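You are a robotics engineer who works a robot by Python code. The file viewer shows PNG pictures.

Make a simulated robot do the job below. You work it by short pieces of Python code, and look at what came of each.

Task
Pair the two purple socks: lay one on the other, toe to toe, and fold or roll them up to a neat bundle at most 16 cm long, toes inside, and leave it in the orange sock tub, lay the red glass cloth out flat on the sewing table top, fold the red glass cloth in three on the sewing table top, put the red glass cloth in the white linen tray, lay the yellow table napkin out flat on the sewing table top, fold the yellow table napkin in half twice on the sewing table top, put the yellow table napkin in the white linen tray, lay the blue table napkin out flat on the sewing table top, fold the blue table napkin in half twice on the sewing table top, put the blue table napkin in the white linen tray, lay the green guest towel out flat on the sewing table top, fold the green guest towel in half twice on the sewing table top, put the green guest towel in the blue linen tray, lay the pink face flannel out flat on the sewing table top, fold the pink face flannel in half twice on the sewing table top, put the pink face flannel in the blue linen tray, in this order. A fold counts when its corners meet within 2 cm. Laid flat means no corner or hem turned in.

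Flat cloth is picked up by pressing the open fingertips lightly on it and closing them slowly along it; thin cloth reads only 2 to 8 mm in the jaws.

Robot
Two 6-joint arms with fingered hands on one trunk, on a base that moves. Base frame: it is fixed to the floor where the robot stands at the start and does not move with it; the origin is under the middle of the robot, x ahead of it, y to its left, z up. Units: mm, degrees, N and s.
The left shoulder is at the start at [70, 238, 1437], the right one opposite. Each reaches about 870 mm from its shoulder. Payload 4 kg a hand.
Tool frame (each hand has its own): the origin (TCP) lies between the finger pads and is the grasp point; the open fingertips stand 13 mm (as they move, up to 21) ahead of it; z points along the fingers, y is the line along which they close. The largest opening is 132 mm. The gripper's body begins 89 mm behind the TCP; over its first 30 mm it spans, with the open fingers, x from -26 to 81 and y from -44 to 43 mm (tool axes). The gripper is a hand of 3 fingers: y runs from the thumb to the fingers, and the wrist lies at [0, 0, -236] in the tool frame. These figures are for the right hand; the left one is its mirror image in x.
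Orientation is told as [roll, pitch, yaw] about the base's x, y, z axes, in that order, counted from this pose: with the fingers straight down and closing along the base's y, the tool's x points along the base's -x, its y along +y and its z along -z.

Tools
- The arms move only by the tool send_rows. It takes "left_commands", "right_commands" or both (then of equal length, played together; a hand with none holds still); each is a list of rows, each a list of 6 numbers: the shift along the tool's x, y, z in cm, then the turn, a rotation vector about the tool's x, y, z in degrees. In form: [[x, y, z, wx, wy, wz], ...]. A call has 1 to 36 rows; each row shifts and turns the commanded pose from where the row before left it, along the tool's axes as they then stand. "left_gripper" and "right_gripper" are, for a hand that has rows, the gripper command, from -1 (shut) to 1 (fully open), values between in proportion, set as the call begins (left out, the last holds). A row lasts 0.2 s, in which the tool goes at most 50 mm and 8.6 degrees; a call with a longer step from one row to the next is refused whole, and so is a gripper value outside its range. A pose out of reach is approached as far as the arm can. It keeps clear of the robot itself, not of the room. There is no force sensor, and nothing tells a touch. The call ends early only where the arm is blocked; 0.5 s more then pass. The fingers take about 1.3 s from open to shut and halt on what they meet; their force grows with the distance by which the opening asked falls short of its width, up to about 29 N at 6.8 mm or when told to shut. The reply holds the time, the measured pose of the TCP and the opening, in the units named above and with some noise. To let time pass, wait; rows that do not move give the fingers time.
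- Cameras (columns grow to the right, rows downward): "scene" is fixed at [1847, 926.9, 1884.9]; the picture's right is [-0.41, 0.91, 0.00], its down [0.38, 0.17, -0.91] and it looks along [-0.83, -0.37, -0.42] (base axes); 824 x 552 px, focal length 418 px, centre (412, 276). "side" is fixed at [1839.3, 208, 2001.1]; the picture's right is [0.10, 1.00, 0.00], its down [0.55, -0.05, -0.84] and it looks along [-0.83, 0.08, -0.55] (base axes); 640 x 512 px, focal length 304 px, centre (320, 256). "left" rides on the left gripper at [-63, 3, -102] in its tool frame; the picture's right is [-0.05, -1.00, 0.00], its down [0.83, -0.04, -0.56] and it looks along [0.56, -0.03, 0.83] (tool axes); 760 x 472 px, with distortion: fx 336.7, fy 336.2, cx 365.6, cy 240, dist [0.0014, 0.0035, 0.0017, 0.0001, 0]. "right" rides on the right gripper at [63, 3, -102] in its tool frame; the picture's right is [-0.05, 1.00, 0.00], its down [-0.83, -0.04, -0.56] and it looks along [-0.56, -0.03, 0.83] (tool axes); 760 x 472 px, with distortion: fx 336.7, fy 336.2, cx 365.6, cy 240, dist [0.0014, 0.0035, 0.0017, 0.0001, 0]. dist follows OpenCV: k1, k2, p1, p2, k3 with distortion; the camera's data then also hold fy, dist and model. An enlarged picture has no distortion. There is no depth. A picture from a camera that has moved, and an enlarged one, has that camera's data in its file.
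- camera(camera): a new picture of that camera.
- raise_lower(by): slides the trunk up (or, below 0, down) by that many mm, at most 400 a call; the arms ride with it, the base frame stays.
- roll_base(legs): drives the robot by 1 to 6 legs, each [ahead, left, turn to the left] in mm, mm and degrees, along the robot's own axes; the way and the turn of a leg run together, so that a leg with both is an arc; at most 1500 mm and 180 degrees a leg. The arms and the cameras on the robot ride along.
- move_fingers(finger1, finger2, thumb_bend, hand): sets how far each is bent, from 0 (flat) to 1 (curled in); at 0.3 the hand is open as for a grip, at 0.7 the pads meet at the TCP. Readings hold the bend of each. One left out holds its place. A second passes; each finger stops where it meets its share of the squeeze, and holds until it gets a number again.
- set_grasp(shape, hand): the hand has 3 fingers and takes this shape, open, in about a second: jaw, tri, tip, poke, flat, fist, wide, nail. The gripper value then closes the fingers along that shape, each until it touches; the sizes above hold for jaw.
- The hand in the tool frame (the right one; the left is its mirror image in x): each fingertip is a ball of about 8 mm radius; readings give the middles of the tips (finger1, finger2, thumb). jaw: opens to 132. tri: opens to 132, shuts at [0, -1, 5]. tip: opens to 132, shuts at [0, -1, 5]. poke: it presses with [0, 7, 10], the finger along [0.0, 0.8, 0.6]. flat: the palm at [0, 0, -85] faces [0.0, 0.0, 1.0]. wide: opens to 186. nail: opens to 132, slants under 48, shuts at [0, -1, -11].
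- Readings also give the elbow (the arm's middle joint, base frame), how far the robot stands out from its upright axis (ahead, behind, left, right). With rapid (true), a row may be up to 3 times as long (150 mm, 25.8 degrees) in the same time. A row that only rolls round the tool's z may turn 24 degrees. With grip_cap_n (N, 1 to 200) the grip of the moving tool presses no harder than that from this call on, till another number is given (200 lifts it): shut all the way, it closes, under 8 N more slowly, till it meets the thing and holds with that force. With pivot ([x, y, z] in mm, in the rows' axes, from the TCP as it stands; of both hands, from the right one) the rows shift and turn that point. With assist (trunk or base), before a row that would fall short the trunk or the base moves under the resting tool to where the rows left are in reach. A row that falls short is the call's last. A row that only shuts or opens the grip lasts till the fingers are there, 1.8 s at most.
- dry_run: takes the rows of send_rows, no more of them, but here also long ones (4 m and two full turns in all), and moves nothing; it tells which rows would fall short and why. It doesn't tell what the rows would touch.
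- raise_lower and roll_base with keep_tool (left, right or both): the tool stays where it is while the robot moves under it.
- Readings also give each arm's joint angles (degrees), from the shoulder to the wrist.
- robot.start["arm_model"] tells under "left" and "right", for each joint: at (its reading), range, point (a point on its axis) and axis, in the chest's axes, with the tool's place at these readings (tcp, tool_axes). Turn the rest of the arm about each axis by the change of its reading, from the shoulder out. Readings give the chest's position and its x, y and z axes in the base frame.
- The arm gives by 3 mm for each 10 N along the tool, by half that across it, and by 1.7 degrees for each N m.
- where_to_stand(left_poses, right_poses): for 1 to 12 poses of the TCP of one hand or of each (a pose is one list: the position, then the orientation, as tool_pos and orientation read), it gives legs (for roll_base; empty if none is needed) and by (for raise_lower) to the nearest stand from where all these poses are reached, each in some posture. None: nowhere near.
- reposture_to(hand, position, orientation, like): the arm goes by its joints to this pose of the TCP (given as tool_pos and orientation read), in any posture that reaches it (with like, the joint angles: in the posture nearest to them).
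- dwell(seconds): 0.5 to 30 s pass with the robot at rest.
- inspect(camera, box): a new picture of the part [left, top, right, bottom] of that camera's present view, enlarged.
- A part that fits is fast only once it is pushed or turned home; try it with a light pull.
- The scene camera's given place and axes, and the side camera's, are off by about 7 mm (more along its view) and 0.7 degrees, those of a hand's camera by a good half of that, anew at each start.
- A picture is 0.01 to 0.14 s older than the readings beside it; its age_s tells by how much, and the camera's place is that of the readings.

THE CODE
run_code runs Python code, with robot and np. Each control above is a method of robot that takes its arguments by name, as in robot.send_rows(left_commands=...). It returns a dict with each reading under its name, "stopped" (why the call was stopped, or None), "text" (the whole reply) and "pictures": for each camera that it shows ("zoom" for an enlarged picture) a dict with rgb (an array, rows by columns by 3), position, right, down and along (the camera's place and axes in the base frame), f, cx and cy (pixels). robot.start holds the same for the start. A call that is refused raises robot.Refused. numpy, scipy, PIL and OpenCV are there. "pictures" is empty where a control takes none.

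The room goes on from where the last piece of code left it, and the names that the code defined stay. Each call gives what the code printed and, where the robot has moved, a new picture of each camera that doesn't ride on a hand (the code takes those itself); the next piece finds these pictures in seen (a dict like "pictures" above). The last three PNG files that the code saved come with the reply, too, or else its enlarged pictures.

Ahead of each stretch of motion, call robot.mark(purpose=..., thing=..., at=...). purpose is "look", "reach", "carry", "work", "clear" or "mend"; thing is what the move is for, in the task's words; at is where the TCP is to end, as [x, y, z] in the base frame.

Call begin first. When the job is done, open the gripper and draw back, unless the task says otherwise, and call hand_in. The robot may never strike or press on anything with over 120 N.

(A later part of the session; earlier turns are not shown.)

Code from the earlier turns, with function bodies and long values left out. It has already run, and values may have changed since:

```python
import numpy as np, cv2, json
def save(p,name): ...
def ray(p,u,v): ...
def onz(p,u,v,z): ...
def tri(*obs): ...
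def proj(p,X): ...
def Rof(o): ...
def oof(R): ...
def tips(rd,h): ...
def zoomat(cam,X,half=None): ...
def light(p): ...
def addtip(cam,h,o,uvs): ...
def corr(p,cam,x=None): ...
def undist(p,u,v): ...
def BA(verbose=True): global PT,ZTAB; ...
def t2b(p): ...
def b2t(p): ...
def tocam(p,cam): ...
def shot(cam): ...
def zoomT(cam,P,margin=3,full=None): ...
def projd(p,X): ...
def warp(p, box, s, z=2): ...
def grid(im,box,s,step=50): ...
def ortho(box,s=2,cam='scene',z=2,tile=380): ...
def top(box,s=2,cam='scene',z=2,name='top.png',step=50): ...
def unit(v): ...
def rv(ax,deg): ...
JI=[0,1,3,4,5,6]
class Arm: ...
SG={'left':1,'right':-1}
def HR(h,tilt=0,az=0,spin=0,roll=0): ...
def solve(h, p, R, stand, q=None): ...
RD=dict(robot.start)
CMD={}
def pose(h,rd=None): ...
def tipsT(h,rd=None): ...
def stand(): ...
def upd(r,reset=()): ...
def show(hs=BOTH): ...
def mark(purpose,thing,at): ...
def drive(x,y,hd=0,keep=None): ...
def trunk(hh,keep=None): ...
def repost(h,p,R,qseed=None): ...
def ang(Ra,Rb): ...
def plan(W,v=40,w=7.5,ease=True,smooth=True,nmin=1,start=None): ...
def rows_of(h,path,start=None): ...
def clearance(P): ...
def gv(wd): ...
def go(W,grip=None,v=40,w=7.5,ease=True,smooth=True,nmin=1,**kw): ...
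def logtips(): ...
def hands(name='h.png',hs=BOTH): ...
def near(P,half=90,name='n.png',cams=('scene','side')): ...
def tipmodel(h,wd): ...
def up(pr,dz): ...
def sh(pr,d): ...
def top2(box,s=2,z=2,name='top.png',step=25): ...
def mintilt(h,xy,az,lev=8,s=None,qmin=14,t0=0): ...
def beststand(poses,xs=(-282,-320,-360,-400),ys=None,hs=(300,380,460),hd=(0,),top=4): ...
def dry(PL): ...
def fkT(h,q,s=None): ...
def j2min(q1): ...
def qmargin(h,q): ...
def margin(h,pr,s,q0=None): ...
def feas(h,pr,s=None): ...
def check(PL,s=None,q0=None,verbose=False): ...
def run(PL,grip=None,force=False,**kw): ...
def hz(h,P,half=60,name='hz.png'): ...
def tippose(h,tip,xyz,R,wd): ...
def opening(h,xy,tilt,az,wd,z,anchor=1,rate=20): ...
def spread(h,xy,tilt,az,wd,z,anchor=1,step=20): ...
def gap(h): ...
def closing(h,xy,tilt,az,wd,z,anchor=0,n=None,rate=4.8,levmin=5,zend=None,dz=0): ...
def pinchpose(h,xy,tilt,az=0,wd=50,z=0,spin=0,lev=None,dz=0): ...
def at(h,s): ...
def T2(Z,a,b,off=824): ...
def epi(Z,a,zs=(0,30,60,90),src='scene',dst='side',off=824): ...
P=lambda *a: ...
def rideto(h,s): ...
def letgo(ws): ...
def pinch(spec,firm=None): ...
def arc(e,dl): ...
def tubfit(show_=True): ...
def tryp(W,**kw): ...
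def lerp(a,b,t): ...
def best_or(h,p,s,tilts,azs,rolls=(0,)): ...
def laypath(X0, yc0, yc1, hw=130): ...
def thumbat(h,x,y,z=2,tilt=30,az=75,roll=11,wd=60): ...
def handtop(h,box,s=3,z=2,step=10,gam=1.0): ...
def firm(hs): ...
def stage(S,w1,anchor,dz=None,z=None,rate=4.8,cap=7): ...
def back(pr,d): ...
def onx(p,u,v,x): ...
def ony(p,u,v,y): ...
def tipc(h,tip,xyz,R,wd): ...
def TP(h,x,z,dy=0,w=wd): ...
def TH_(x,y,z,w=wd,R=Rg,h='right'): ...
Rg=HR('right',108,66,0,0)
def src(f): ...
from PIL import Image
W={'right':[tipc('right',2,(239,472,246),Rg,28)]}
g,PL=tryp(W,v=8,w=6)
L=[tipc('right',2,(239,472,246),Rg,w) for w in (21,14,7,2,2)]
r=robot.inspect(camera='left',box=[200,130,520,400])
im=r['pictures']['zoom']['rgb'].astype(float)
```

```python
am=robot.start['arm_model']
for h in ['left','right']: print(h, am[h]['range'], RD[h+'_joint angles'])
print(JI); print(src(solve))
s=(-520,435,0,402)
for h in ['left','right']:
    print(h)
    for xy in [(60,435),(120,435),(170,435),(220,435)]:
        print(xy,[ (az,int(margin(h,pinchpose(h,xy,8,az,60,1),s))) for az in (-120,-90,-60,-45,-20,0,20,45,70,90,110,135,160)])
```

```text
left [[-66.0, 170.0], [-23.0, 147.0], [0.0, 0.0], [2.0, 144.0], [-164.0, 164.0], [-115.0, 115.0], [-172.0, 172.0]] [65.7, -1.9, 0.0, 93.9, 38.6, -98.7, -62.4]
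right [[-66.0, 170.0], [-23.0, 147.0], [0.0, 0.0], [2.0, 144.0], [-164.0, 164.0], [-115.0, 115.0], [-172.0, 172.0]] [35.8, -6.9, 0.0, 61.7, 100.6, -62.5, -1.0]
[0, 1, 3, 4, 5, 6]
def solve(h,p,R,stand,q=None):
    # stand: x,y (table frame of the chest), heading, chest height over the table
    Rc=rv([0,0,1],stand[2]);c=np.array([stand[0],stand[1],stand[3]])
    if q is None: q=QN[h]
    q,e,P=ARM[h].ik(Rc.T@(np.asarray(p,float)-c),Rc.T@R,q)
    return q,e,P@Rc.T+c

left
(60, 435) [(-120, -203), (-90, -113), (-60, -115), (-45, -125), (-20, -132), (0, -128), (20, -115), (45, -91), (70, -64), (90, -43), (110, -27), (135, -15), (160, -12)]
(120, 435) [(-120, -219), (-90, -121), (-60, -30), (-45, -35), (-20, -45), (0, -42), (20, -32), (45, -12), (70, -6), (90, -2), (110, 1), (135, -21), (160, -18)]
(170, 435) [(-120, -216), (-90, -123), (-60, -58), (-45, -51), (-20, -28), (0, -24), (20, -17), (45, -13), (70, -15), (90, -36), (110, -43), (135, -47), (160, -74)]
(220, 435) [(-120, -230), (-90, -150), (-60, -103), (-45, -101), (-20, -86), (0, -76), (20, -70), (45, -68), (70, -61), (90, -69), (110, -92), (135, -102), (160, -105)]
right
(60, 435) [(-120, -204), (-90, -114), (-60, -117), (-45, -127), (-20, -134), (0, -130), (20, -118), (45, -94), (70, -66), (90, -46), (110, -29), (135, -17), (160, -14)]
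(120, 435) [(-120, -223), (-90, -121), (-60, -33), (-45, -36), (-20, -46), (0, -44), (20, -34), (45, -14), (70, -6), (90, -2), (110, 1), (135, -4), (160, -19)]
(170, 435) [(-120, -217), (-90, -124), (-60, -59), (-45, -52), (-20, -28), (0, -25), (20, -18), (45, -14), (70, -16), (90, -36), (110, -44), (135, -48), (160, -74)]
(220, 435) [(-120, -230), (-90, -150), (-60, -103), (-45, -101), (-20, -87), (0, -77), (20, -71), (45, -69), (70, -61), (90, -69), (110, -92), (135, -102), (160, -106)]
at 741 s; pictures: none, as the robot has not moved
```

```python
import time
t0=time.time()
def scan(h,tilt,az,hh,As=range(480,761,40),Ls=range(-40,321,60)):
    print('tilt',tilt,'az',az,'h',hh,' rows: lateral(outward), cols: ahead',list(As))
    for l in Ls:
        print('%5d'%l,' '.join('%4d'%max(-99,margin(h,pinchpose(h,(a,SG[h]*l),tilt,az,60,1),(0,0,0,hh))) for a in As))
for tilt,az,hh in [(8,88,402),(8,45,402),(8,0,402),(8,133,402),(8,-47,402),(8,88,470),(8,0,470),(8,88,350)]:
    scan('left',tilt,az,hh)
print(time.time()-t0)
```

```text
tilt 8 az 88 h 402  rows: lateral(outward), cols: ahead [480, 520, 560, 600, 640, 680, 720, 760]
  -40  -99  -99  -99  -62   -7  -40  -66  -99
   20  -99  -97  -46  -11    0  -19  -35  -80
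   80  -49  -20  -10    0    9    7  -41  -65
  140  -26   -3    3    8   14   13  -32  -56
  200  -25   -8    2    7   13   15  -29  -53
  260  -14   -2    2    7   13   14  -32  -56
  320    1    2    4    8   15    8  -41  -65
tilt 8 az 45 h 402  rows: lateral(outward), cols: ahead [480, 520, 560, 600, 640, 680, 720, 760]
  -40  -99  -99  -99  -99  -49  -27  -58  -99
   20  -99  -99  -92  -40   -7    4  -41  -80
   80  -99  -52  -19   -8    1   11  -26  -63
  140  -18   -9   -2    5   13   21  -16  -53
  200   -7    1    4    9   14   22  -16  -48
  260    0    2    5    9   14   22  -43  -49
  320    4    5    7   10   16   20  -18  -56
tilt 8 az 0 h 402  rows: lateral(outward), cols: ahead [480, 520, 560, 600, 640, 680, 720, 760]
  -40  -99  -99  -99  -99  -76  -50  -75  -99
   20  -99  -99  -99  -75  -23   -4  -49  -87
   80  -99  -99  -50  -15   -3    6  -29  -67
  140  -41  -20  -10   -1    7   15  -16  -27
  200   -3    2    5    9   15   22    0  -21
  260   -4    1    5    9   14   22    0  -20
  320    2    3    6   10   16   22   -9  -24
tilt 8 az 133 h 402  rows: lateral(outward), cols: ahead [480, 520, 560, 600, 640, 680, 720, 760]
  -40  -99  -99  -82  -28  -28  -56  -74  -99
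   20  -99  -66  -17   -4    3  -27  -67  -99
   80  -48  -22   -4    5   14   -8  -52  -99
  140  -47  -23    0    6   14  -20  -44  -93
  200  -51  -30   -4    4   13  -17  -40  -90
  260  -43  -26   -3    4   13  -19  -43  -93
  320  -25  -14    0    6   15  -27  -51  -99
tilt 8 az -47 h 402  rows: lateral(outward), cols: ahead [480, 520, 560, 600, 640, 680, 720, 760]
  -40  -99  -99  -99  -99  -77  -79  -96  -99
   20  -99  -99  -99  -74  -20  -31  -72  -99
   80  -99  -99  -58  -14   -2  -11  -51  -89
  140  -63  -23  -13   -2    7   12  -36  -73
  200  -16   -2    3    8   14   17  -27  -64
  260  -19   -3    2    7   13   18  -23  -60
  320  -15    0    3    8   14   17  -25  -31
tilt 8 az 88 h 470  rows: lateral(outward), cols: ahead [480, 520, 560, 600, 640, 680, 720, 760]
  -40  -99  -99  -89  -33  -24  -61  -86  -99
   20  -99  -65  -20   -8    4  -39  -60  -97
   80  -25  -17   -8    1   11  -24  -41  -82
  140   -4    0    6   13   21    2  -30  -73
  200    6    9   13   17   22   -9  -27  -70
  260    8   10   13   18   21   -5  -31  -73
  320   11   12   15   19   18  -23  -40  -82
tilt 8 az 0 h 470  rows: lateral(outward), cols: ahead [480, 520, 560, 600, 640, 680, 720, 760]
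  -40  -99  -99  -99  -99  -53  -63  -96  -99
   20  -99  -99  -99  -47   -7  -23  -69  -99
   80  -99  -67  -23  -12   -1  -15  -49  -85
  140  -23  -17   -8    0    8   11  -35  -43
  200    0    2    8   13   20   15   -6  -37
  260   11   13   16   20   25   16   -5  -36
  320   13   14   17   21   27   14   -9  -39
tilt 8 az 88 h 350  rows: lateral(outward), cols: ahead [480, 520, 560, 600, 640, 680, 720, 760]
  -40  -99  -99  -99  -75  -22  -29  -55  -91
   20  -99  -99  -58  -11   -1    0  -46  -70
   80  -86  -49  -18    0    9   14  -31  -55
  140  -76  -48  -23    0    7   16  -23  -46
  200  -77  -54  -29   -1    6   15  -20  -42
  260  -61  -45  -25    0    6   15  -22  -45
  320  -30  -26  -12    1    7   15  -31  -55
8.111528158187866
at 741 s; pictures: none, as the robot has not moved
```

```python
def line(c,half,angle):
    a=np.radians(angle);d=np.array([0,np.cos(a),np.sin(a)])*half
    return np.array(c)+d,np.array(c)-d
W={'left':[],'right':[]}
for c,half,a,Ll,Rr in [((245,480,368),114,68,(64,47,105,0),(88,62,0,0)),((265,462,368),112,42,(60,50,62,0),(68,60,0,0)),((285,445,362),112,17,(52,55,22,0),(54,58,0,0)),((295,435,355),114,0,(45,58,0,0),(45,58,0,0))]:
    pl,pr=line(c,half,a)
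    W['left'].append((pl,HR('left',*Ll)));W['right'].append((pr,HR('right',*Rr)))
g,PL=tryp(W,v=30,w=7.5)
check(PL,verbose=True)
print(g,len(PL['left']),[int(np.linalg.norm(a[0]-b[0])) for a,b in zip(PL['left'],PL['right'])])
```

```text
left rows 19 ikerr 0.0 clear 253 maxdq 7 min|q5| 97 margins [ 96.  19.  46. 119.  15. 113.] q [  74.    2.   56.   38. -100.   48.]
right rows 19 ikerr 0.0 clear 119 maxdq 8 min|q5| 61 margins [ 95.   8.  44.  67.  15. 124.] q [  75.    2.   54.   39. -100.   47.]
True 19 [243, 238, 234, 230, 227, 224, 223, 223, 223, 224, 223, 223, 223, 223, 223, 224, 225, 226, 228]
at 741 s; pictures: scene, side
```

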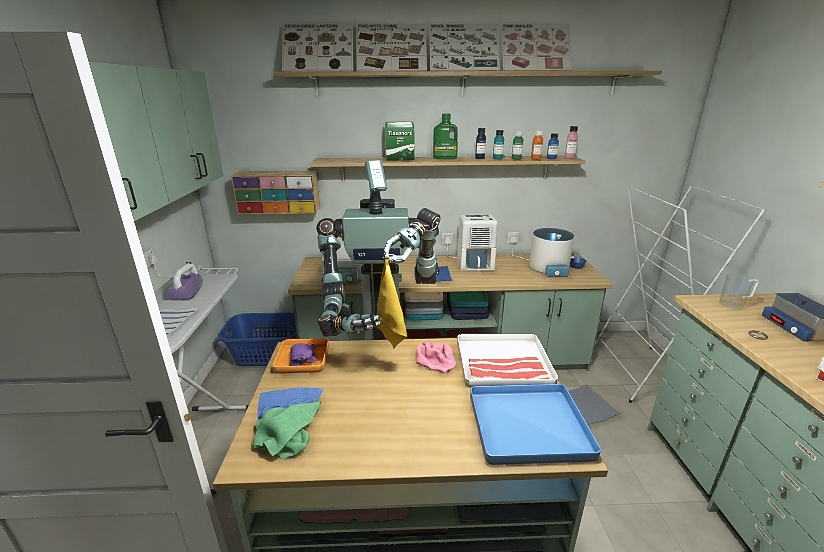

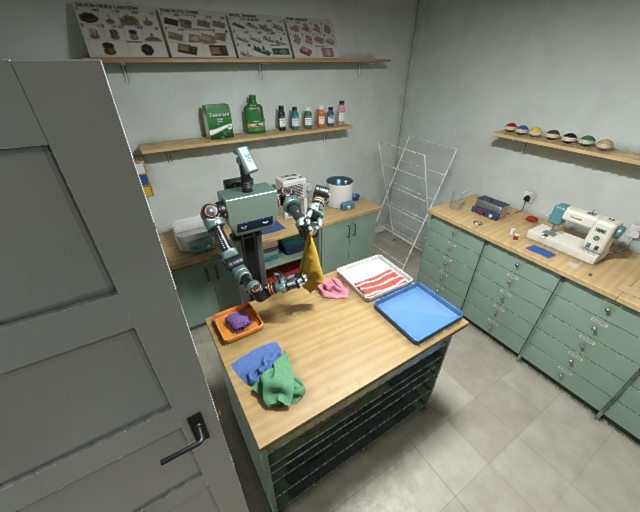

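```python
mark('work','yellow table napkin',(295,435,355))
run(PL)
show();print(gap('left'),gap('right'))
Z=near([(295,435,230)],190,'y0.png')
```

```text
left tcp [294.  551.5 355.5] err [-1.   2.5  0.5] ang 0.4 w 0.2 tipz [350.4 335.8 345.1] q [  73.    2.   59.   38. -101.   49.]
right tcp [293.6 321.1 356.1] err [-1.4  0.1  1.1] ang 0.4 w 0.0 tipz [352.8 336.  345. ] q [  74.    2.   56.   39. -101.   47.]
stand [-439.   443.1   -0.5  402. ] t 745.3
[8.8 6.7] [7.2 3.4]
at 746 s; pictures: scene, side, y0.png
```

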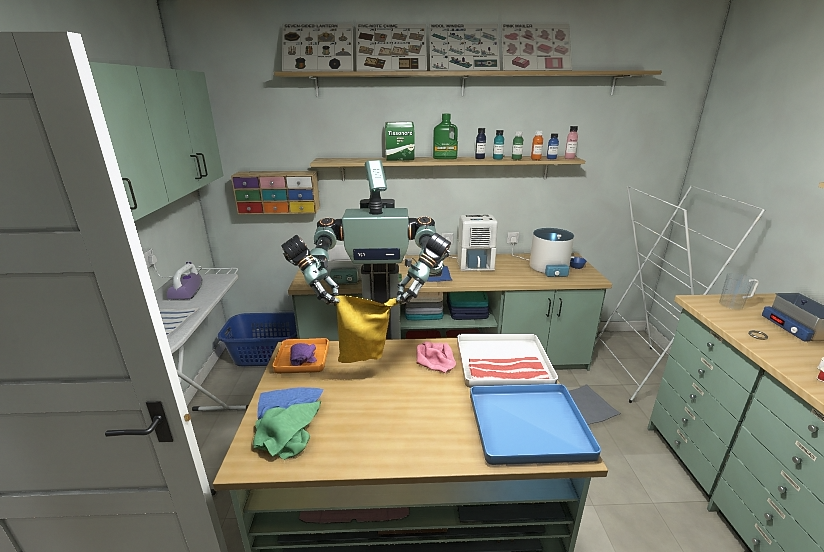

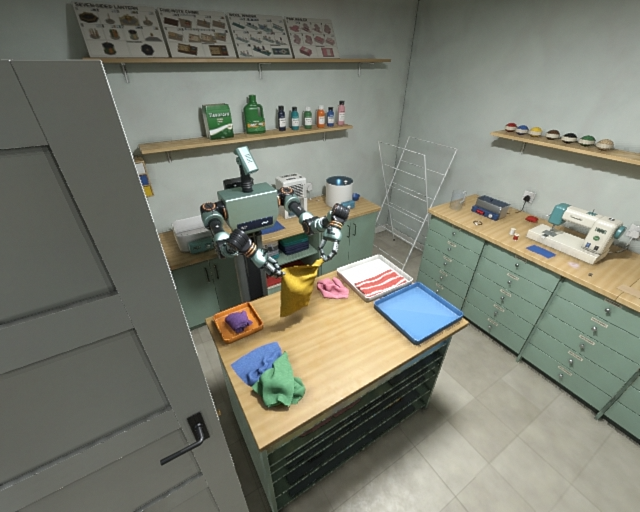

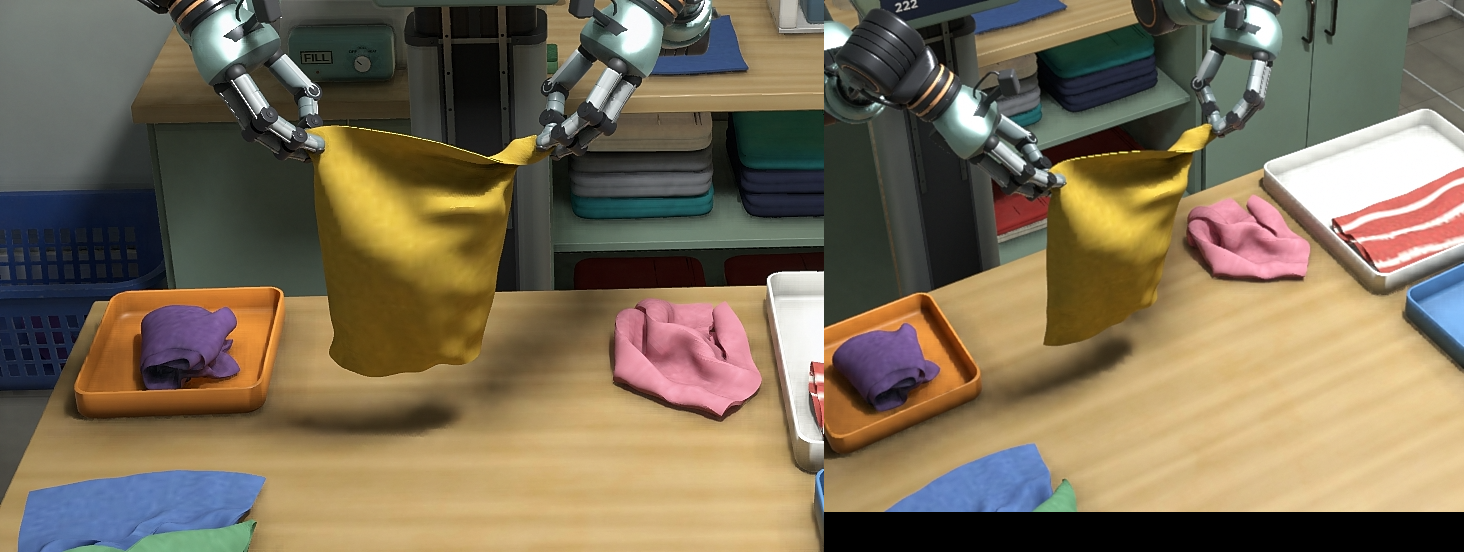

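```python
Z=near([(295,520,335)],60,'y0.png')
hands(name='h.png')
```

```text
at 747 s; pictures: y0.png, h.png
```

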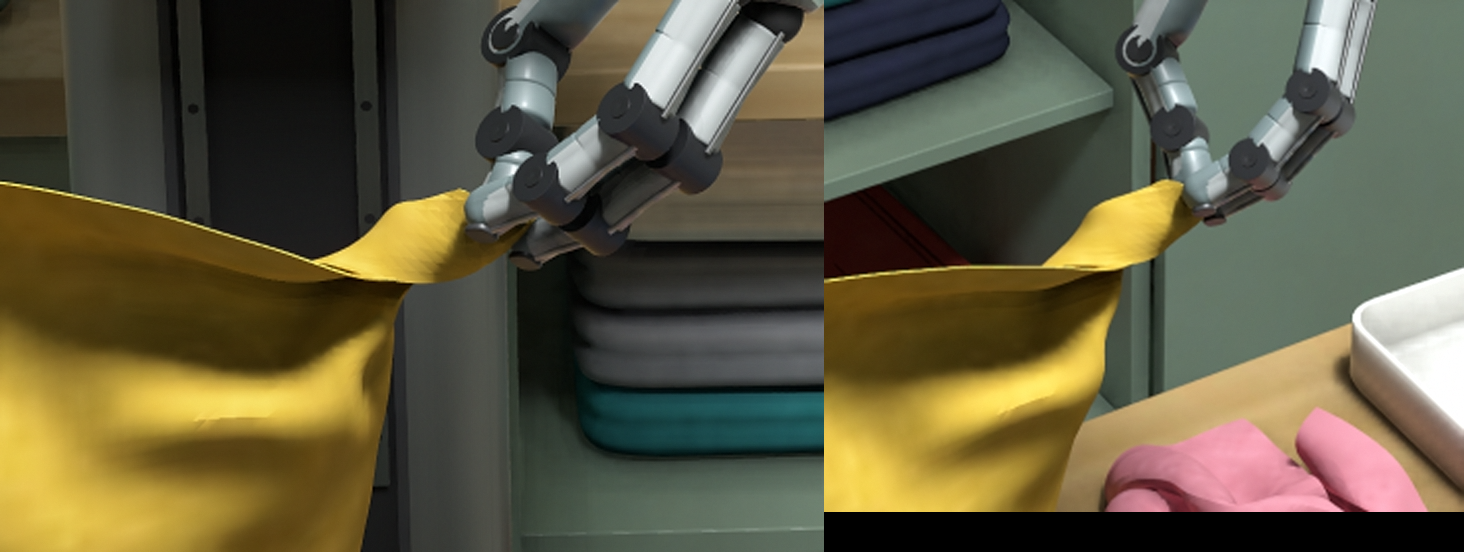

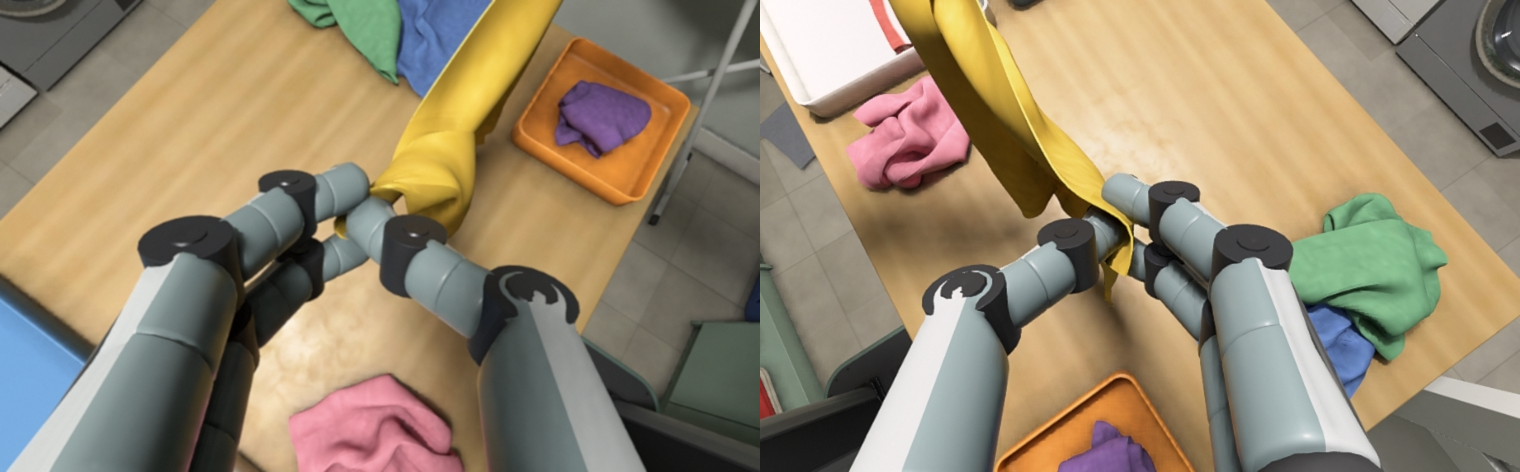

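```python
mark('mend','yellow table napkin',(295,552,345))
W={'left':[((295,549,353),HR('left',52,60,60,0)),((295,551,350),HR('left',55,62,120,0)),((295,553,348),HR('left',52,64,170,0))],
   'right':[((295,321,353),HR('right',45,58,0,0)),((295,320,350),HR('right',45,58,0,0)),((295,318,348),HR('right',45,58,0,0))]}
g,PL=tryp(W,v=30,w=8.2)
check(PL,verbose=True)
if g: run(PL)
show();print(gap('left'),gap('right'))
Z=near([(295,435,230)],190,'y0.png')
```

```text
left rows 23 ikerr 0.0 clear 265 maxdq 8 min|q5| 95 margins [ 97.  24.  45. 113.  15.  44.] q [  72.    5.   55.   49.  -97. -128.]
right rows 23 ikerr 0.0 clear 292 maxdq 2 min|q5| 100 margins [ 95.  25.  44. 125.  15. 125.] q [  74.    2.   55.   39. -100.   46.]
left tcp [295.5 553.9 348.2] err [0.5 0.9 0.2] ang 0.2 w 0.2 tipz [327.9 347.1 338.1] q [  71.    5.   57.   49.  -98. -128.]
right tcp [294.4 317.4 348. ] err [-0.6 -0.6  0. ] ang 0.5 w 0.0 tipz [344.7 327.9 336.9] q [  73.    2.   56.   39. -101.   47.]
stand [-439.   443.1   -0.5  402. ] t 752.2
[6.3 8.5] [7.2 3.4]
at 753 s; pictures: scene, side, y0.png
```

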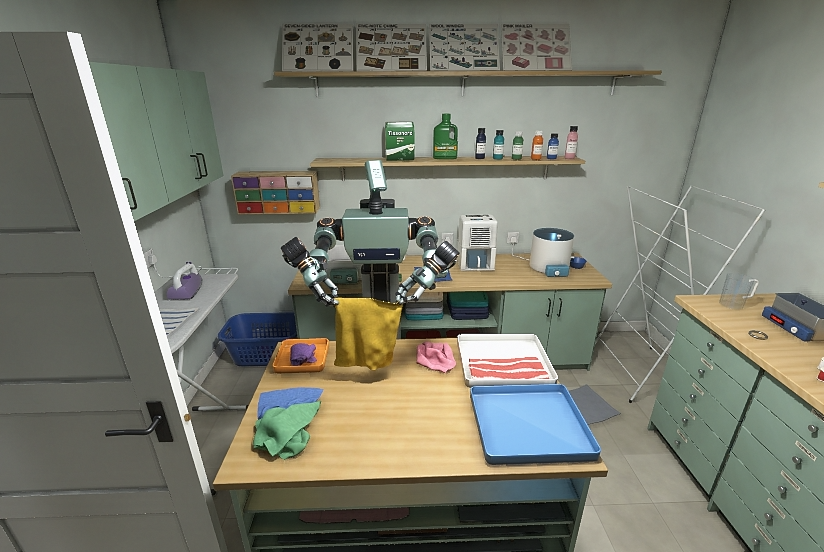

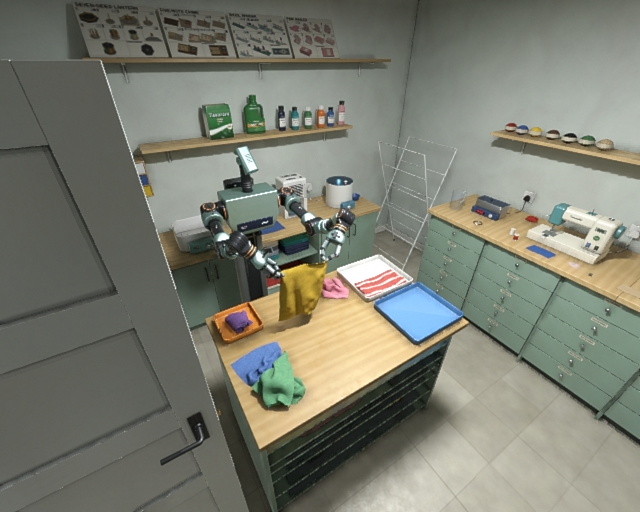

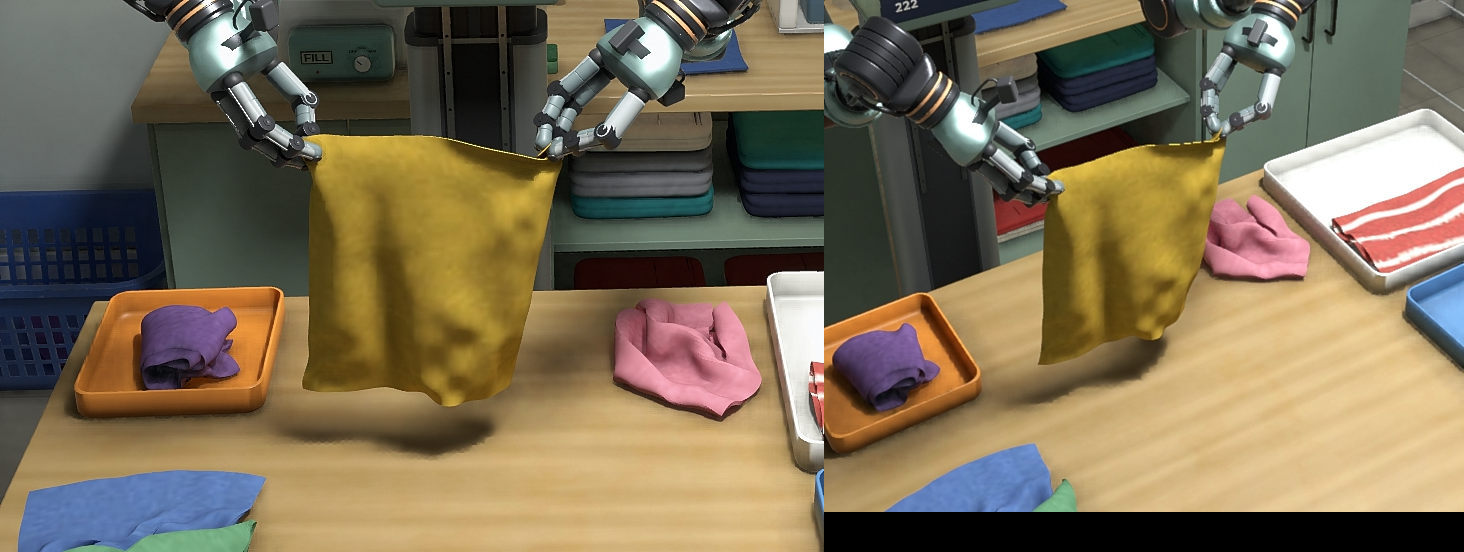

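```python
hands(name='h.png')
print(T2(Z,(303,388),(1040,364)),T2(Z,(450,405),(1155,340)))
Z2=near([(295,520,335)],60,'y1.png')
```

```text
(array([285.5, 292.8,  74.9]), [1.2, 1.2]) (array([316.6, 442.2,  69.4]), [1.3, 1.3])
at 754 s; pictures: h.png, y1.png
```

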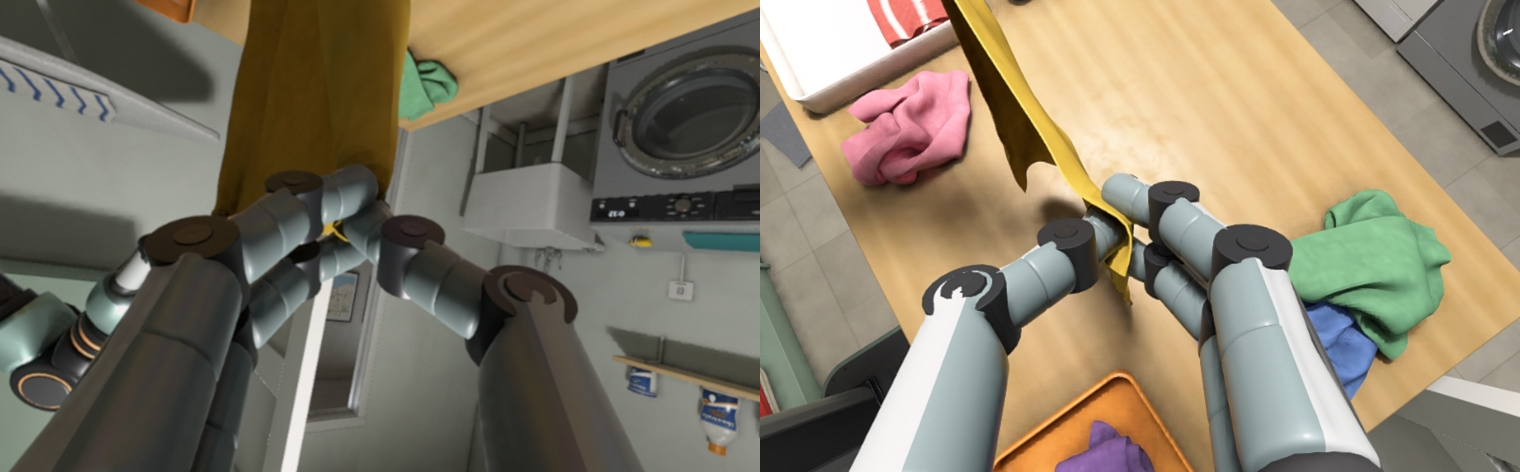

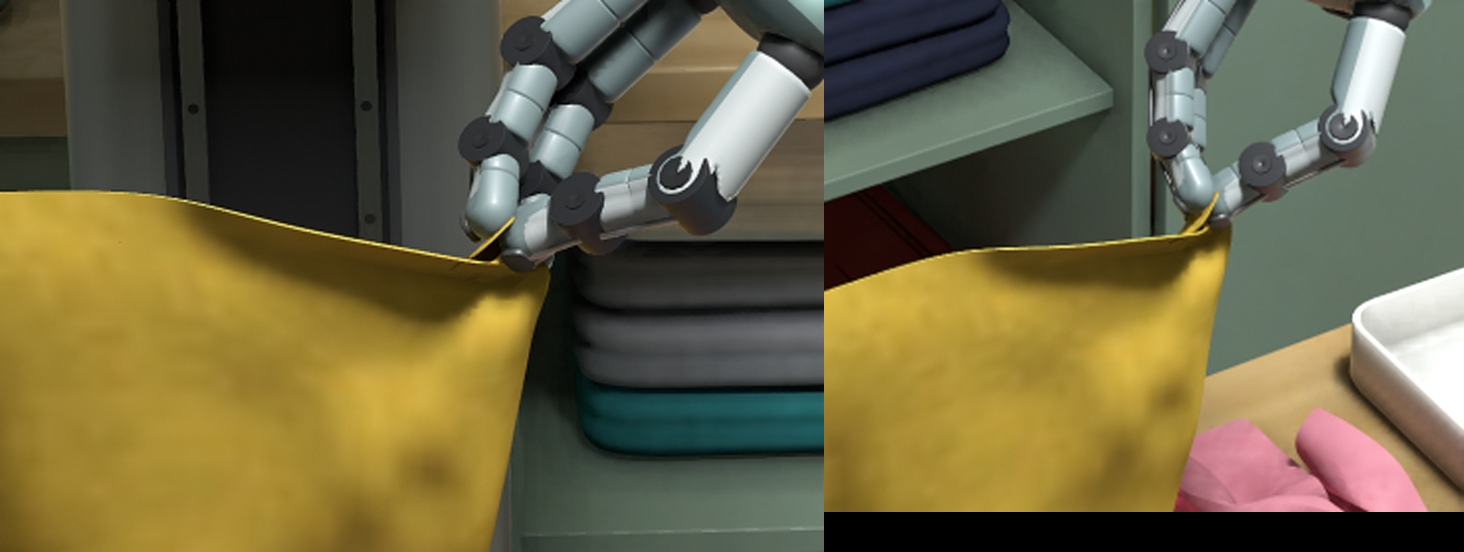

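```python
print(onz(shot('right'),265,192,72) if 0 else '')
mark('work','yellow table napkin',(315,435,295))
W={'left':[((312,560,297),HR('left',46,66,195,22))],
   'right':[((312,314,297),HR('right',42,60,0,5))]}
g,PL=tryp(W,v=14,w=7.5)
check(PL,verbose=True)
if g: run(PL)
show();print(gap('left'),gap('right'))
Z=near([(295,435,180)],190,'y0.png');hands(name='h.png',hs=('right',))
```

```text
left rows 8 ikerr 0.0 clear 228 maxdq 6 min|q5| 90 margins [ 99.  22.  46. 116.  18.   4.] q [  61.    2.   68.   35.  -90. -168.]
right rows 8 ikerr 0.0 clear 278 maxdq 2 min|q5| 95 margins [ 97.  23.  42. 125.  16. 126.] q [ 71.   1.  52.  35. -95.  38.]
left tcp [311.2 559.2 298.1] err [-0.8 -0.8  1.1] ang 0.4 w 0.2 tipz [278.4 290.6 289.8] q [  60.    2.   70.   35.  -91. -168.]
right tcp [311.2 317.7 297.2] err [-0.8  3.7  0.2] ang 0.3 w 0.0 tipz [293.2 277.4 286. ] q [ 70.   1.  54.  35. -96.  39.]
stand [-439.1  443.3   -0.5  402. ] t 756.3
[5.3 6.1] [6.9 4.9]
at 757 s; pictures: scene, side, y0.png, h.png
```

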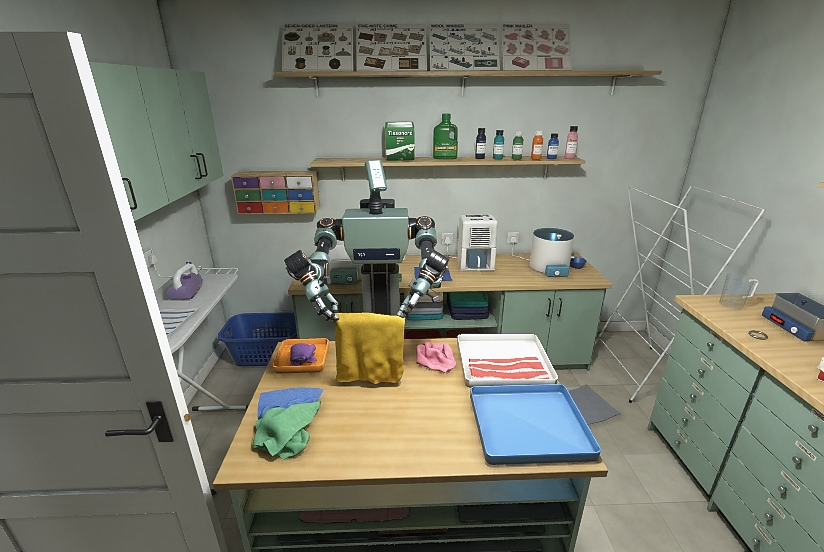

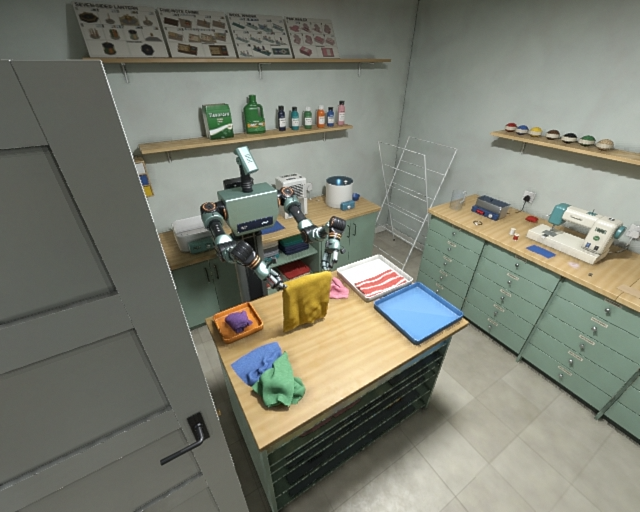

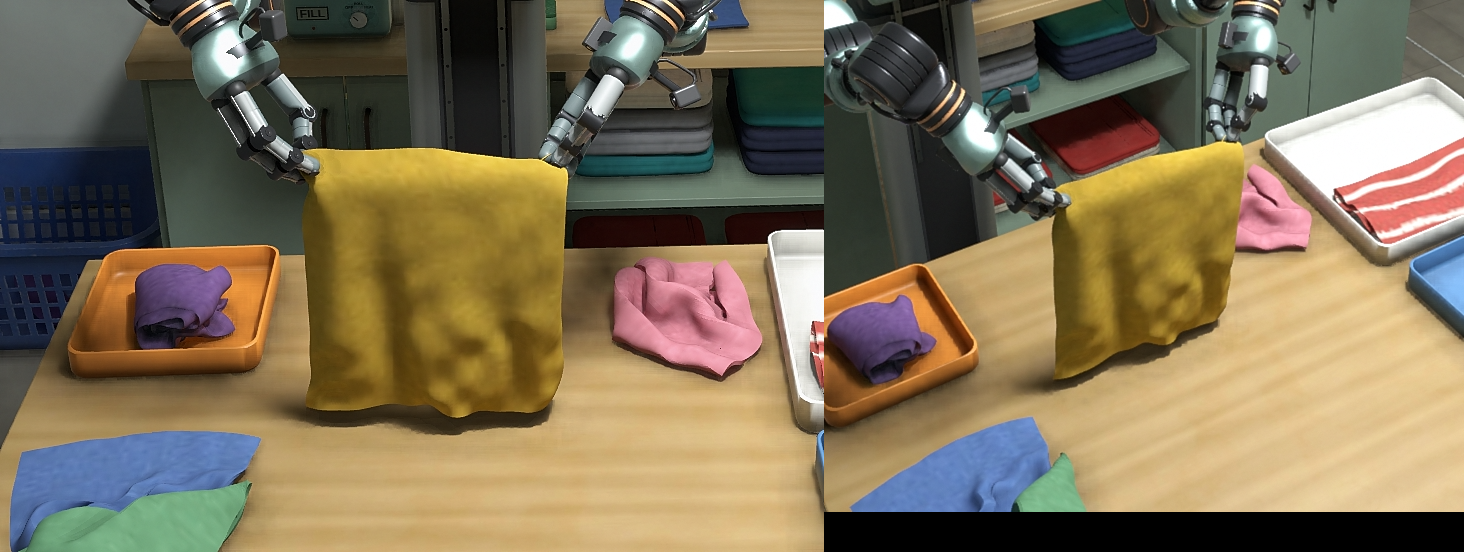

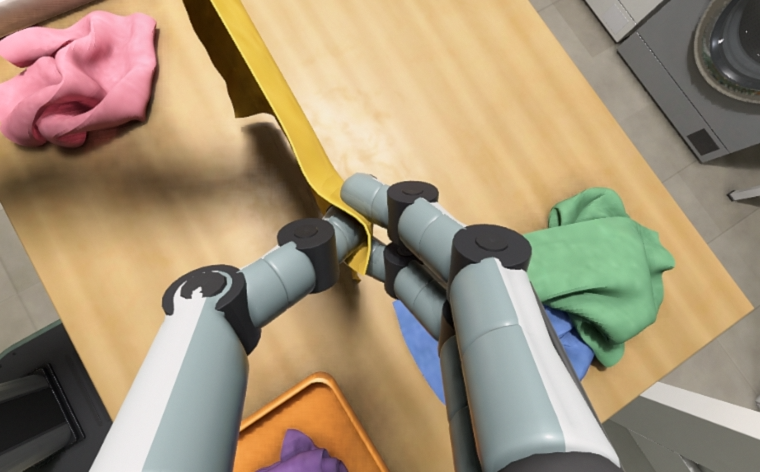

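```python
W={'left':[],'right':[]}
for x,z,Ll,Rr in [(288,268,(44,68,192,24),(42,62,0,8)),(232,212,(40,72,188,28),(40,68,0,16)),(162,130,(35,78,184,33),(38,76,0,27)),(98,55,(30,84,180,38),(36,84,0,38)),(66,29,(28,86,178,40),(35,86,0,42))]:
    W['left'].append(((x,557.5,z),HR('left',*Ll)));W['right'].append(((x,317.5,z),HR('right',*Rr)))
g,PL=tryp(W,v=22,w=7.5)
check(PL,verbose=True)
p,R=PL['left'][-1];print('cam',p+R@np.array([-75,3,-102]))
print(g,len(PL['left']))
```

```text
left rows 18 ikerr 42.2 clear 148 maxdq 5 min|q5| 76 margins [ 60.   4.  23. 130.  21.   0.] q [  -6.   -6.  121.   22.  -76. -172.]
left hand would fall short: row 12, 13, 14, 15, 16, 17 (row 12: joint 6 at its end (1 is at the shoulder); short by 10.0 mm and 1.0 degrees; another posture of the arm reaches the last pose; with assist the robot looks for a place from which the rows are in re
left rows 18 ikerr 42.2 clear 148 maxdq 5 min|q5| 76 margins [ 60.   4.  23. 130.  21.   0.] q [  -6.   -6.  121.   22.  -76. -172.]
right rows 18 ikerr 0.0 clear 133 maxdq 7 min|q5| 71 margins [ 60.  11.  26. 127.  15. 134.] q [ -6.   3. 118.  37. -71.  -8.]
cam [ 18.5 668.4  67.5]
False 18
at 757 s; pictures: scene, side
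```

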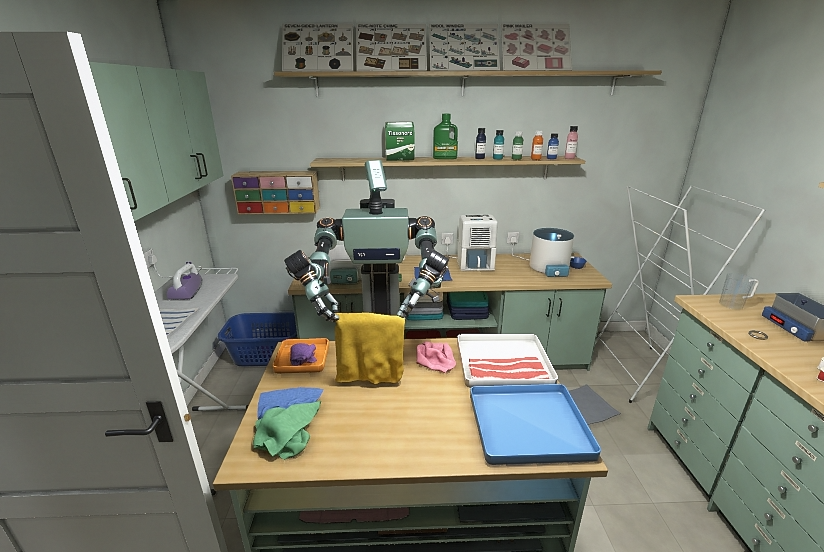

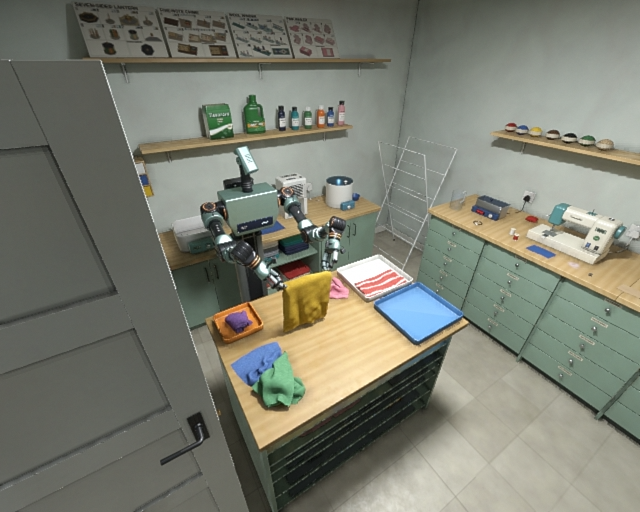

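```python
W={'left':[],'right':[]}
for x,z,Ll,Rr in [(288,268,(44,68,189,24),(42,62,0,8)),(232,212,(40,72,181,28),(40,68,0,16)),(162,130,(35,78,172,33),(38,76,0,27)),(98,55,(30,84,161,38),(36,84,0,38)),(66,30,(27,86,156,40),(35,86,0,42))]:
    W['left'].append(((x,557.5,z),HR('left',*Ll)));W['right'].append(((x,317.5,z),HR('right',*Rr)))
g,PL=tryp(W,v=22,w=7.5)
check(PL,verbose=True)
for i in (-5,-3,-1):
    p,R=PL['left'][i];print('cam',p+R@np.array([-75,3,-102]))
print(g,len(PL['left']))
if g:
    mark('work','yellow table napkin',(66,435,30));run(PL)
    show();Z=near([(190,435,20)],170,'y0.png');top2((0,400,250,650),s=1.8,z=3,name='top.png')
```

```text
left rows 18 ikerr 0.0 clear 151 maxdq 5 min|q5| 77 margins [ 60.   3.  23. 130.  21.   5.] q [  -6.   -7.  121.   20.  -77. -162.]
right rows 18 ikerr 0.0 clear 134 maxdq 7 min|q5| 71 margins [ 60.  11.  26. 127.  15. 134.] q [ -6.   3. 118.  37. -71.  -8.]
cam [ 57.8 664.3 105.1]
cam [ 23.7 661.9  73.8]
cam [ -5.5 659.   54.8]
True 18
left tcp [ 65.2 556.8  30. ] err [-0.8 -0.7  0. ] ang 0.4 w 0.2 tipz [ 9.1 23.  22. ] q [  -6.   -7.  122.   20.  -77. -163.]
right tcp [ 65.9 318.6  30.7] err [-0.1  1.1  0.7] ang 0.3 w 0.0 tipz [26.1 15.8 17.9] q [ -6.   3. 118.  37. -72.  -8.]
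stand [-440.6  443.2   -0.5  401.8] t 761.2
at 763 s; pictures: scene, side, y0.png, top.png
```

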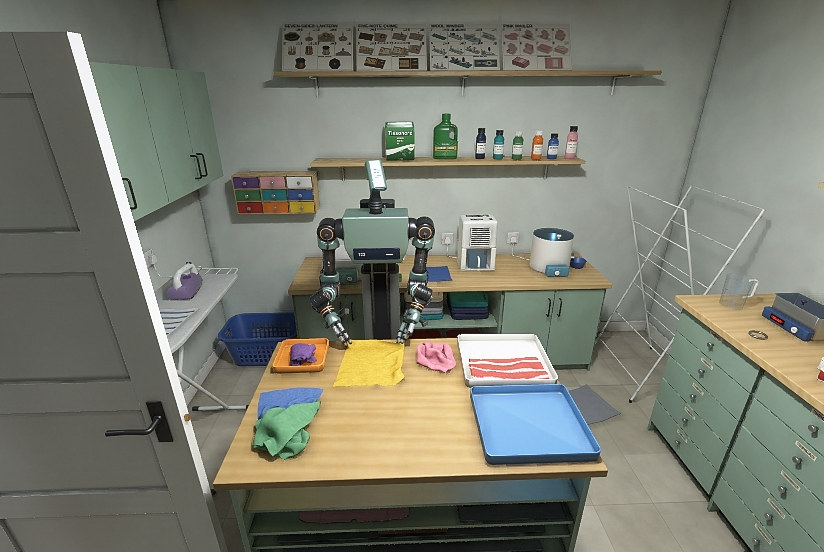

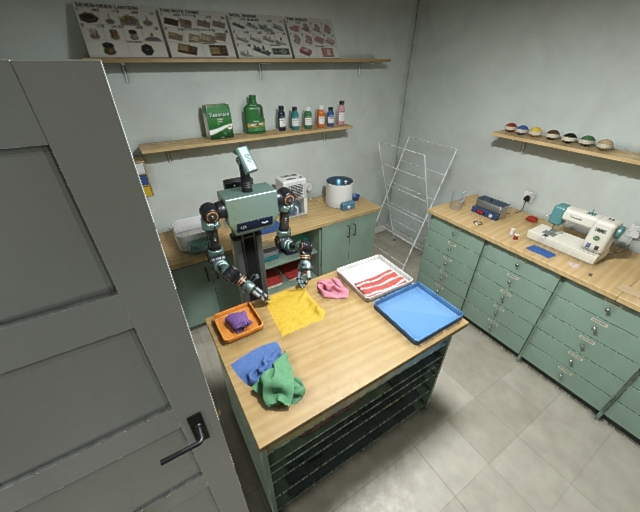

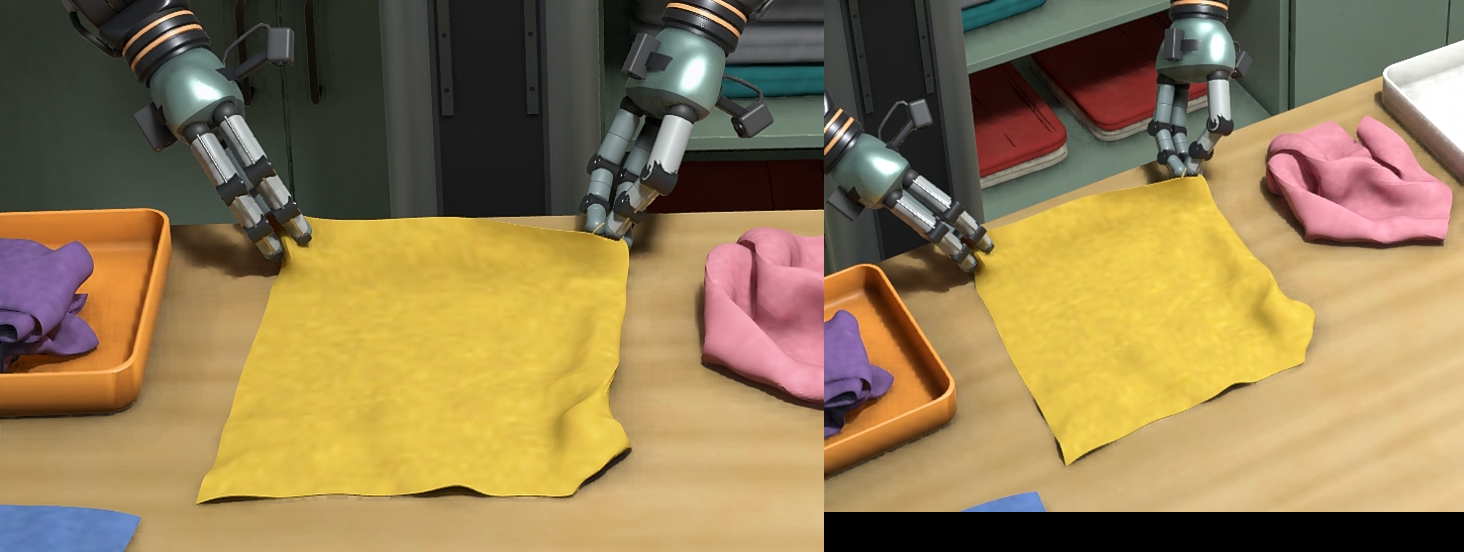

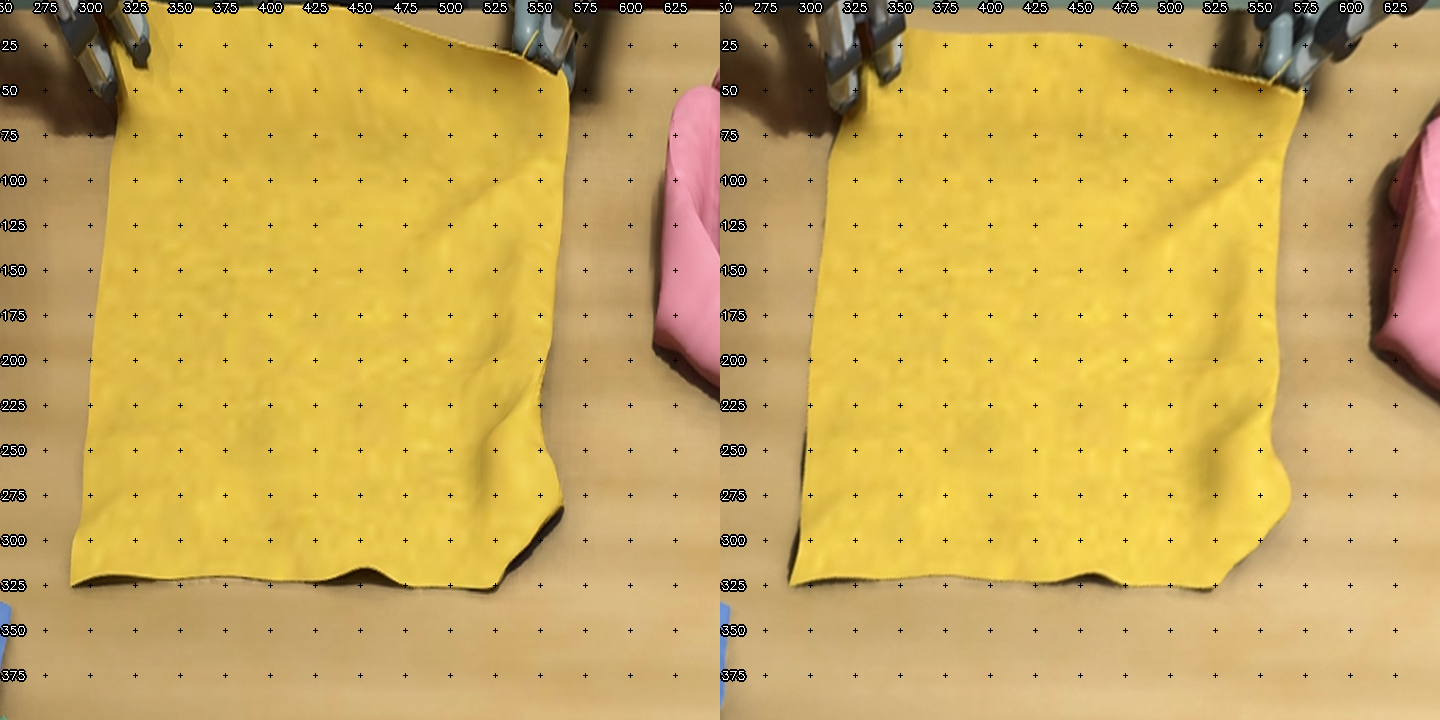

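```python
W={'left':[((26,556,29),HR('left',29,86,152,38))],'right':[((28,316,27),HR('right',36,86,0,42))]}
g,PL=tryp(W,v=12,w=7.5)
check(PL,verbose=True)
if g:
    mark('work','yellow table napkin',(27,435,28));run(PL)
    show();Z=near([(250,540,5)],70,'y0.png');top2((-20,380,250,650),s=1.8,z=3,name='top.png')
```

```text
left rows 5 ikerr 0.0 clear 153 maxdq 1 min|q5| 77 margins [ 54.   3.  17. 141.  36.  10.] q [ -12.   -6.  127.   23.  -79. -158.]
right rows 5 ikerr 0.0 clear 135 maxdq 2 min|q5| 70 margins [ 54.  13.  21. 125.  44. 164.] q [-12.   5. 123.  39. -70.  -7.]
left tcp [ 24.9 555.4  29.2] err [-1.1 -0.6  0.2] ang 0.4 w 0.2 tipz [ 8.  23.  20.5] q [ -12.   -6.  127.   23.  -78. -158.]
right tcp [ 27.2 317.6  26.9] err [-0.8  1.6 -0.1] ang 0.3 w 0.0 tipz [22.5 12.  14.1] q [-13.   5. 124.  39. -70.  -8.]
stand [-441.8  443.4   -0.5  401.5] t 765.3
at 765 s; pictures: scene, side, y0.png, top.png
```

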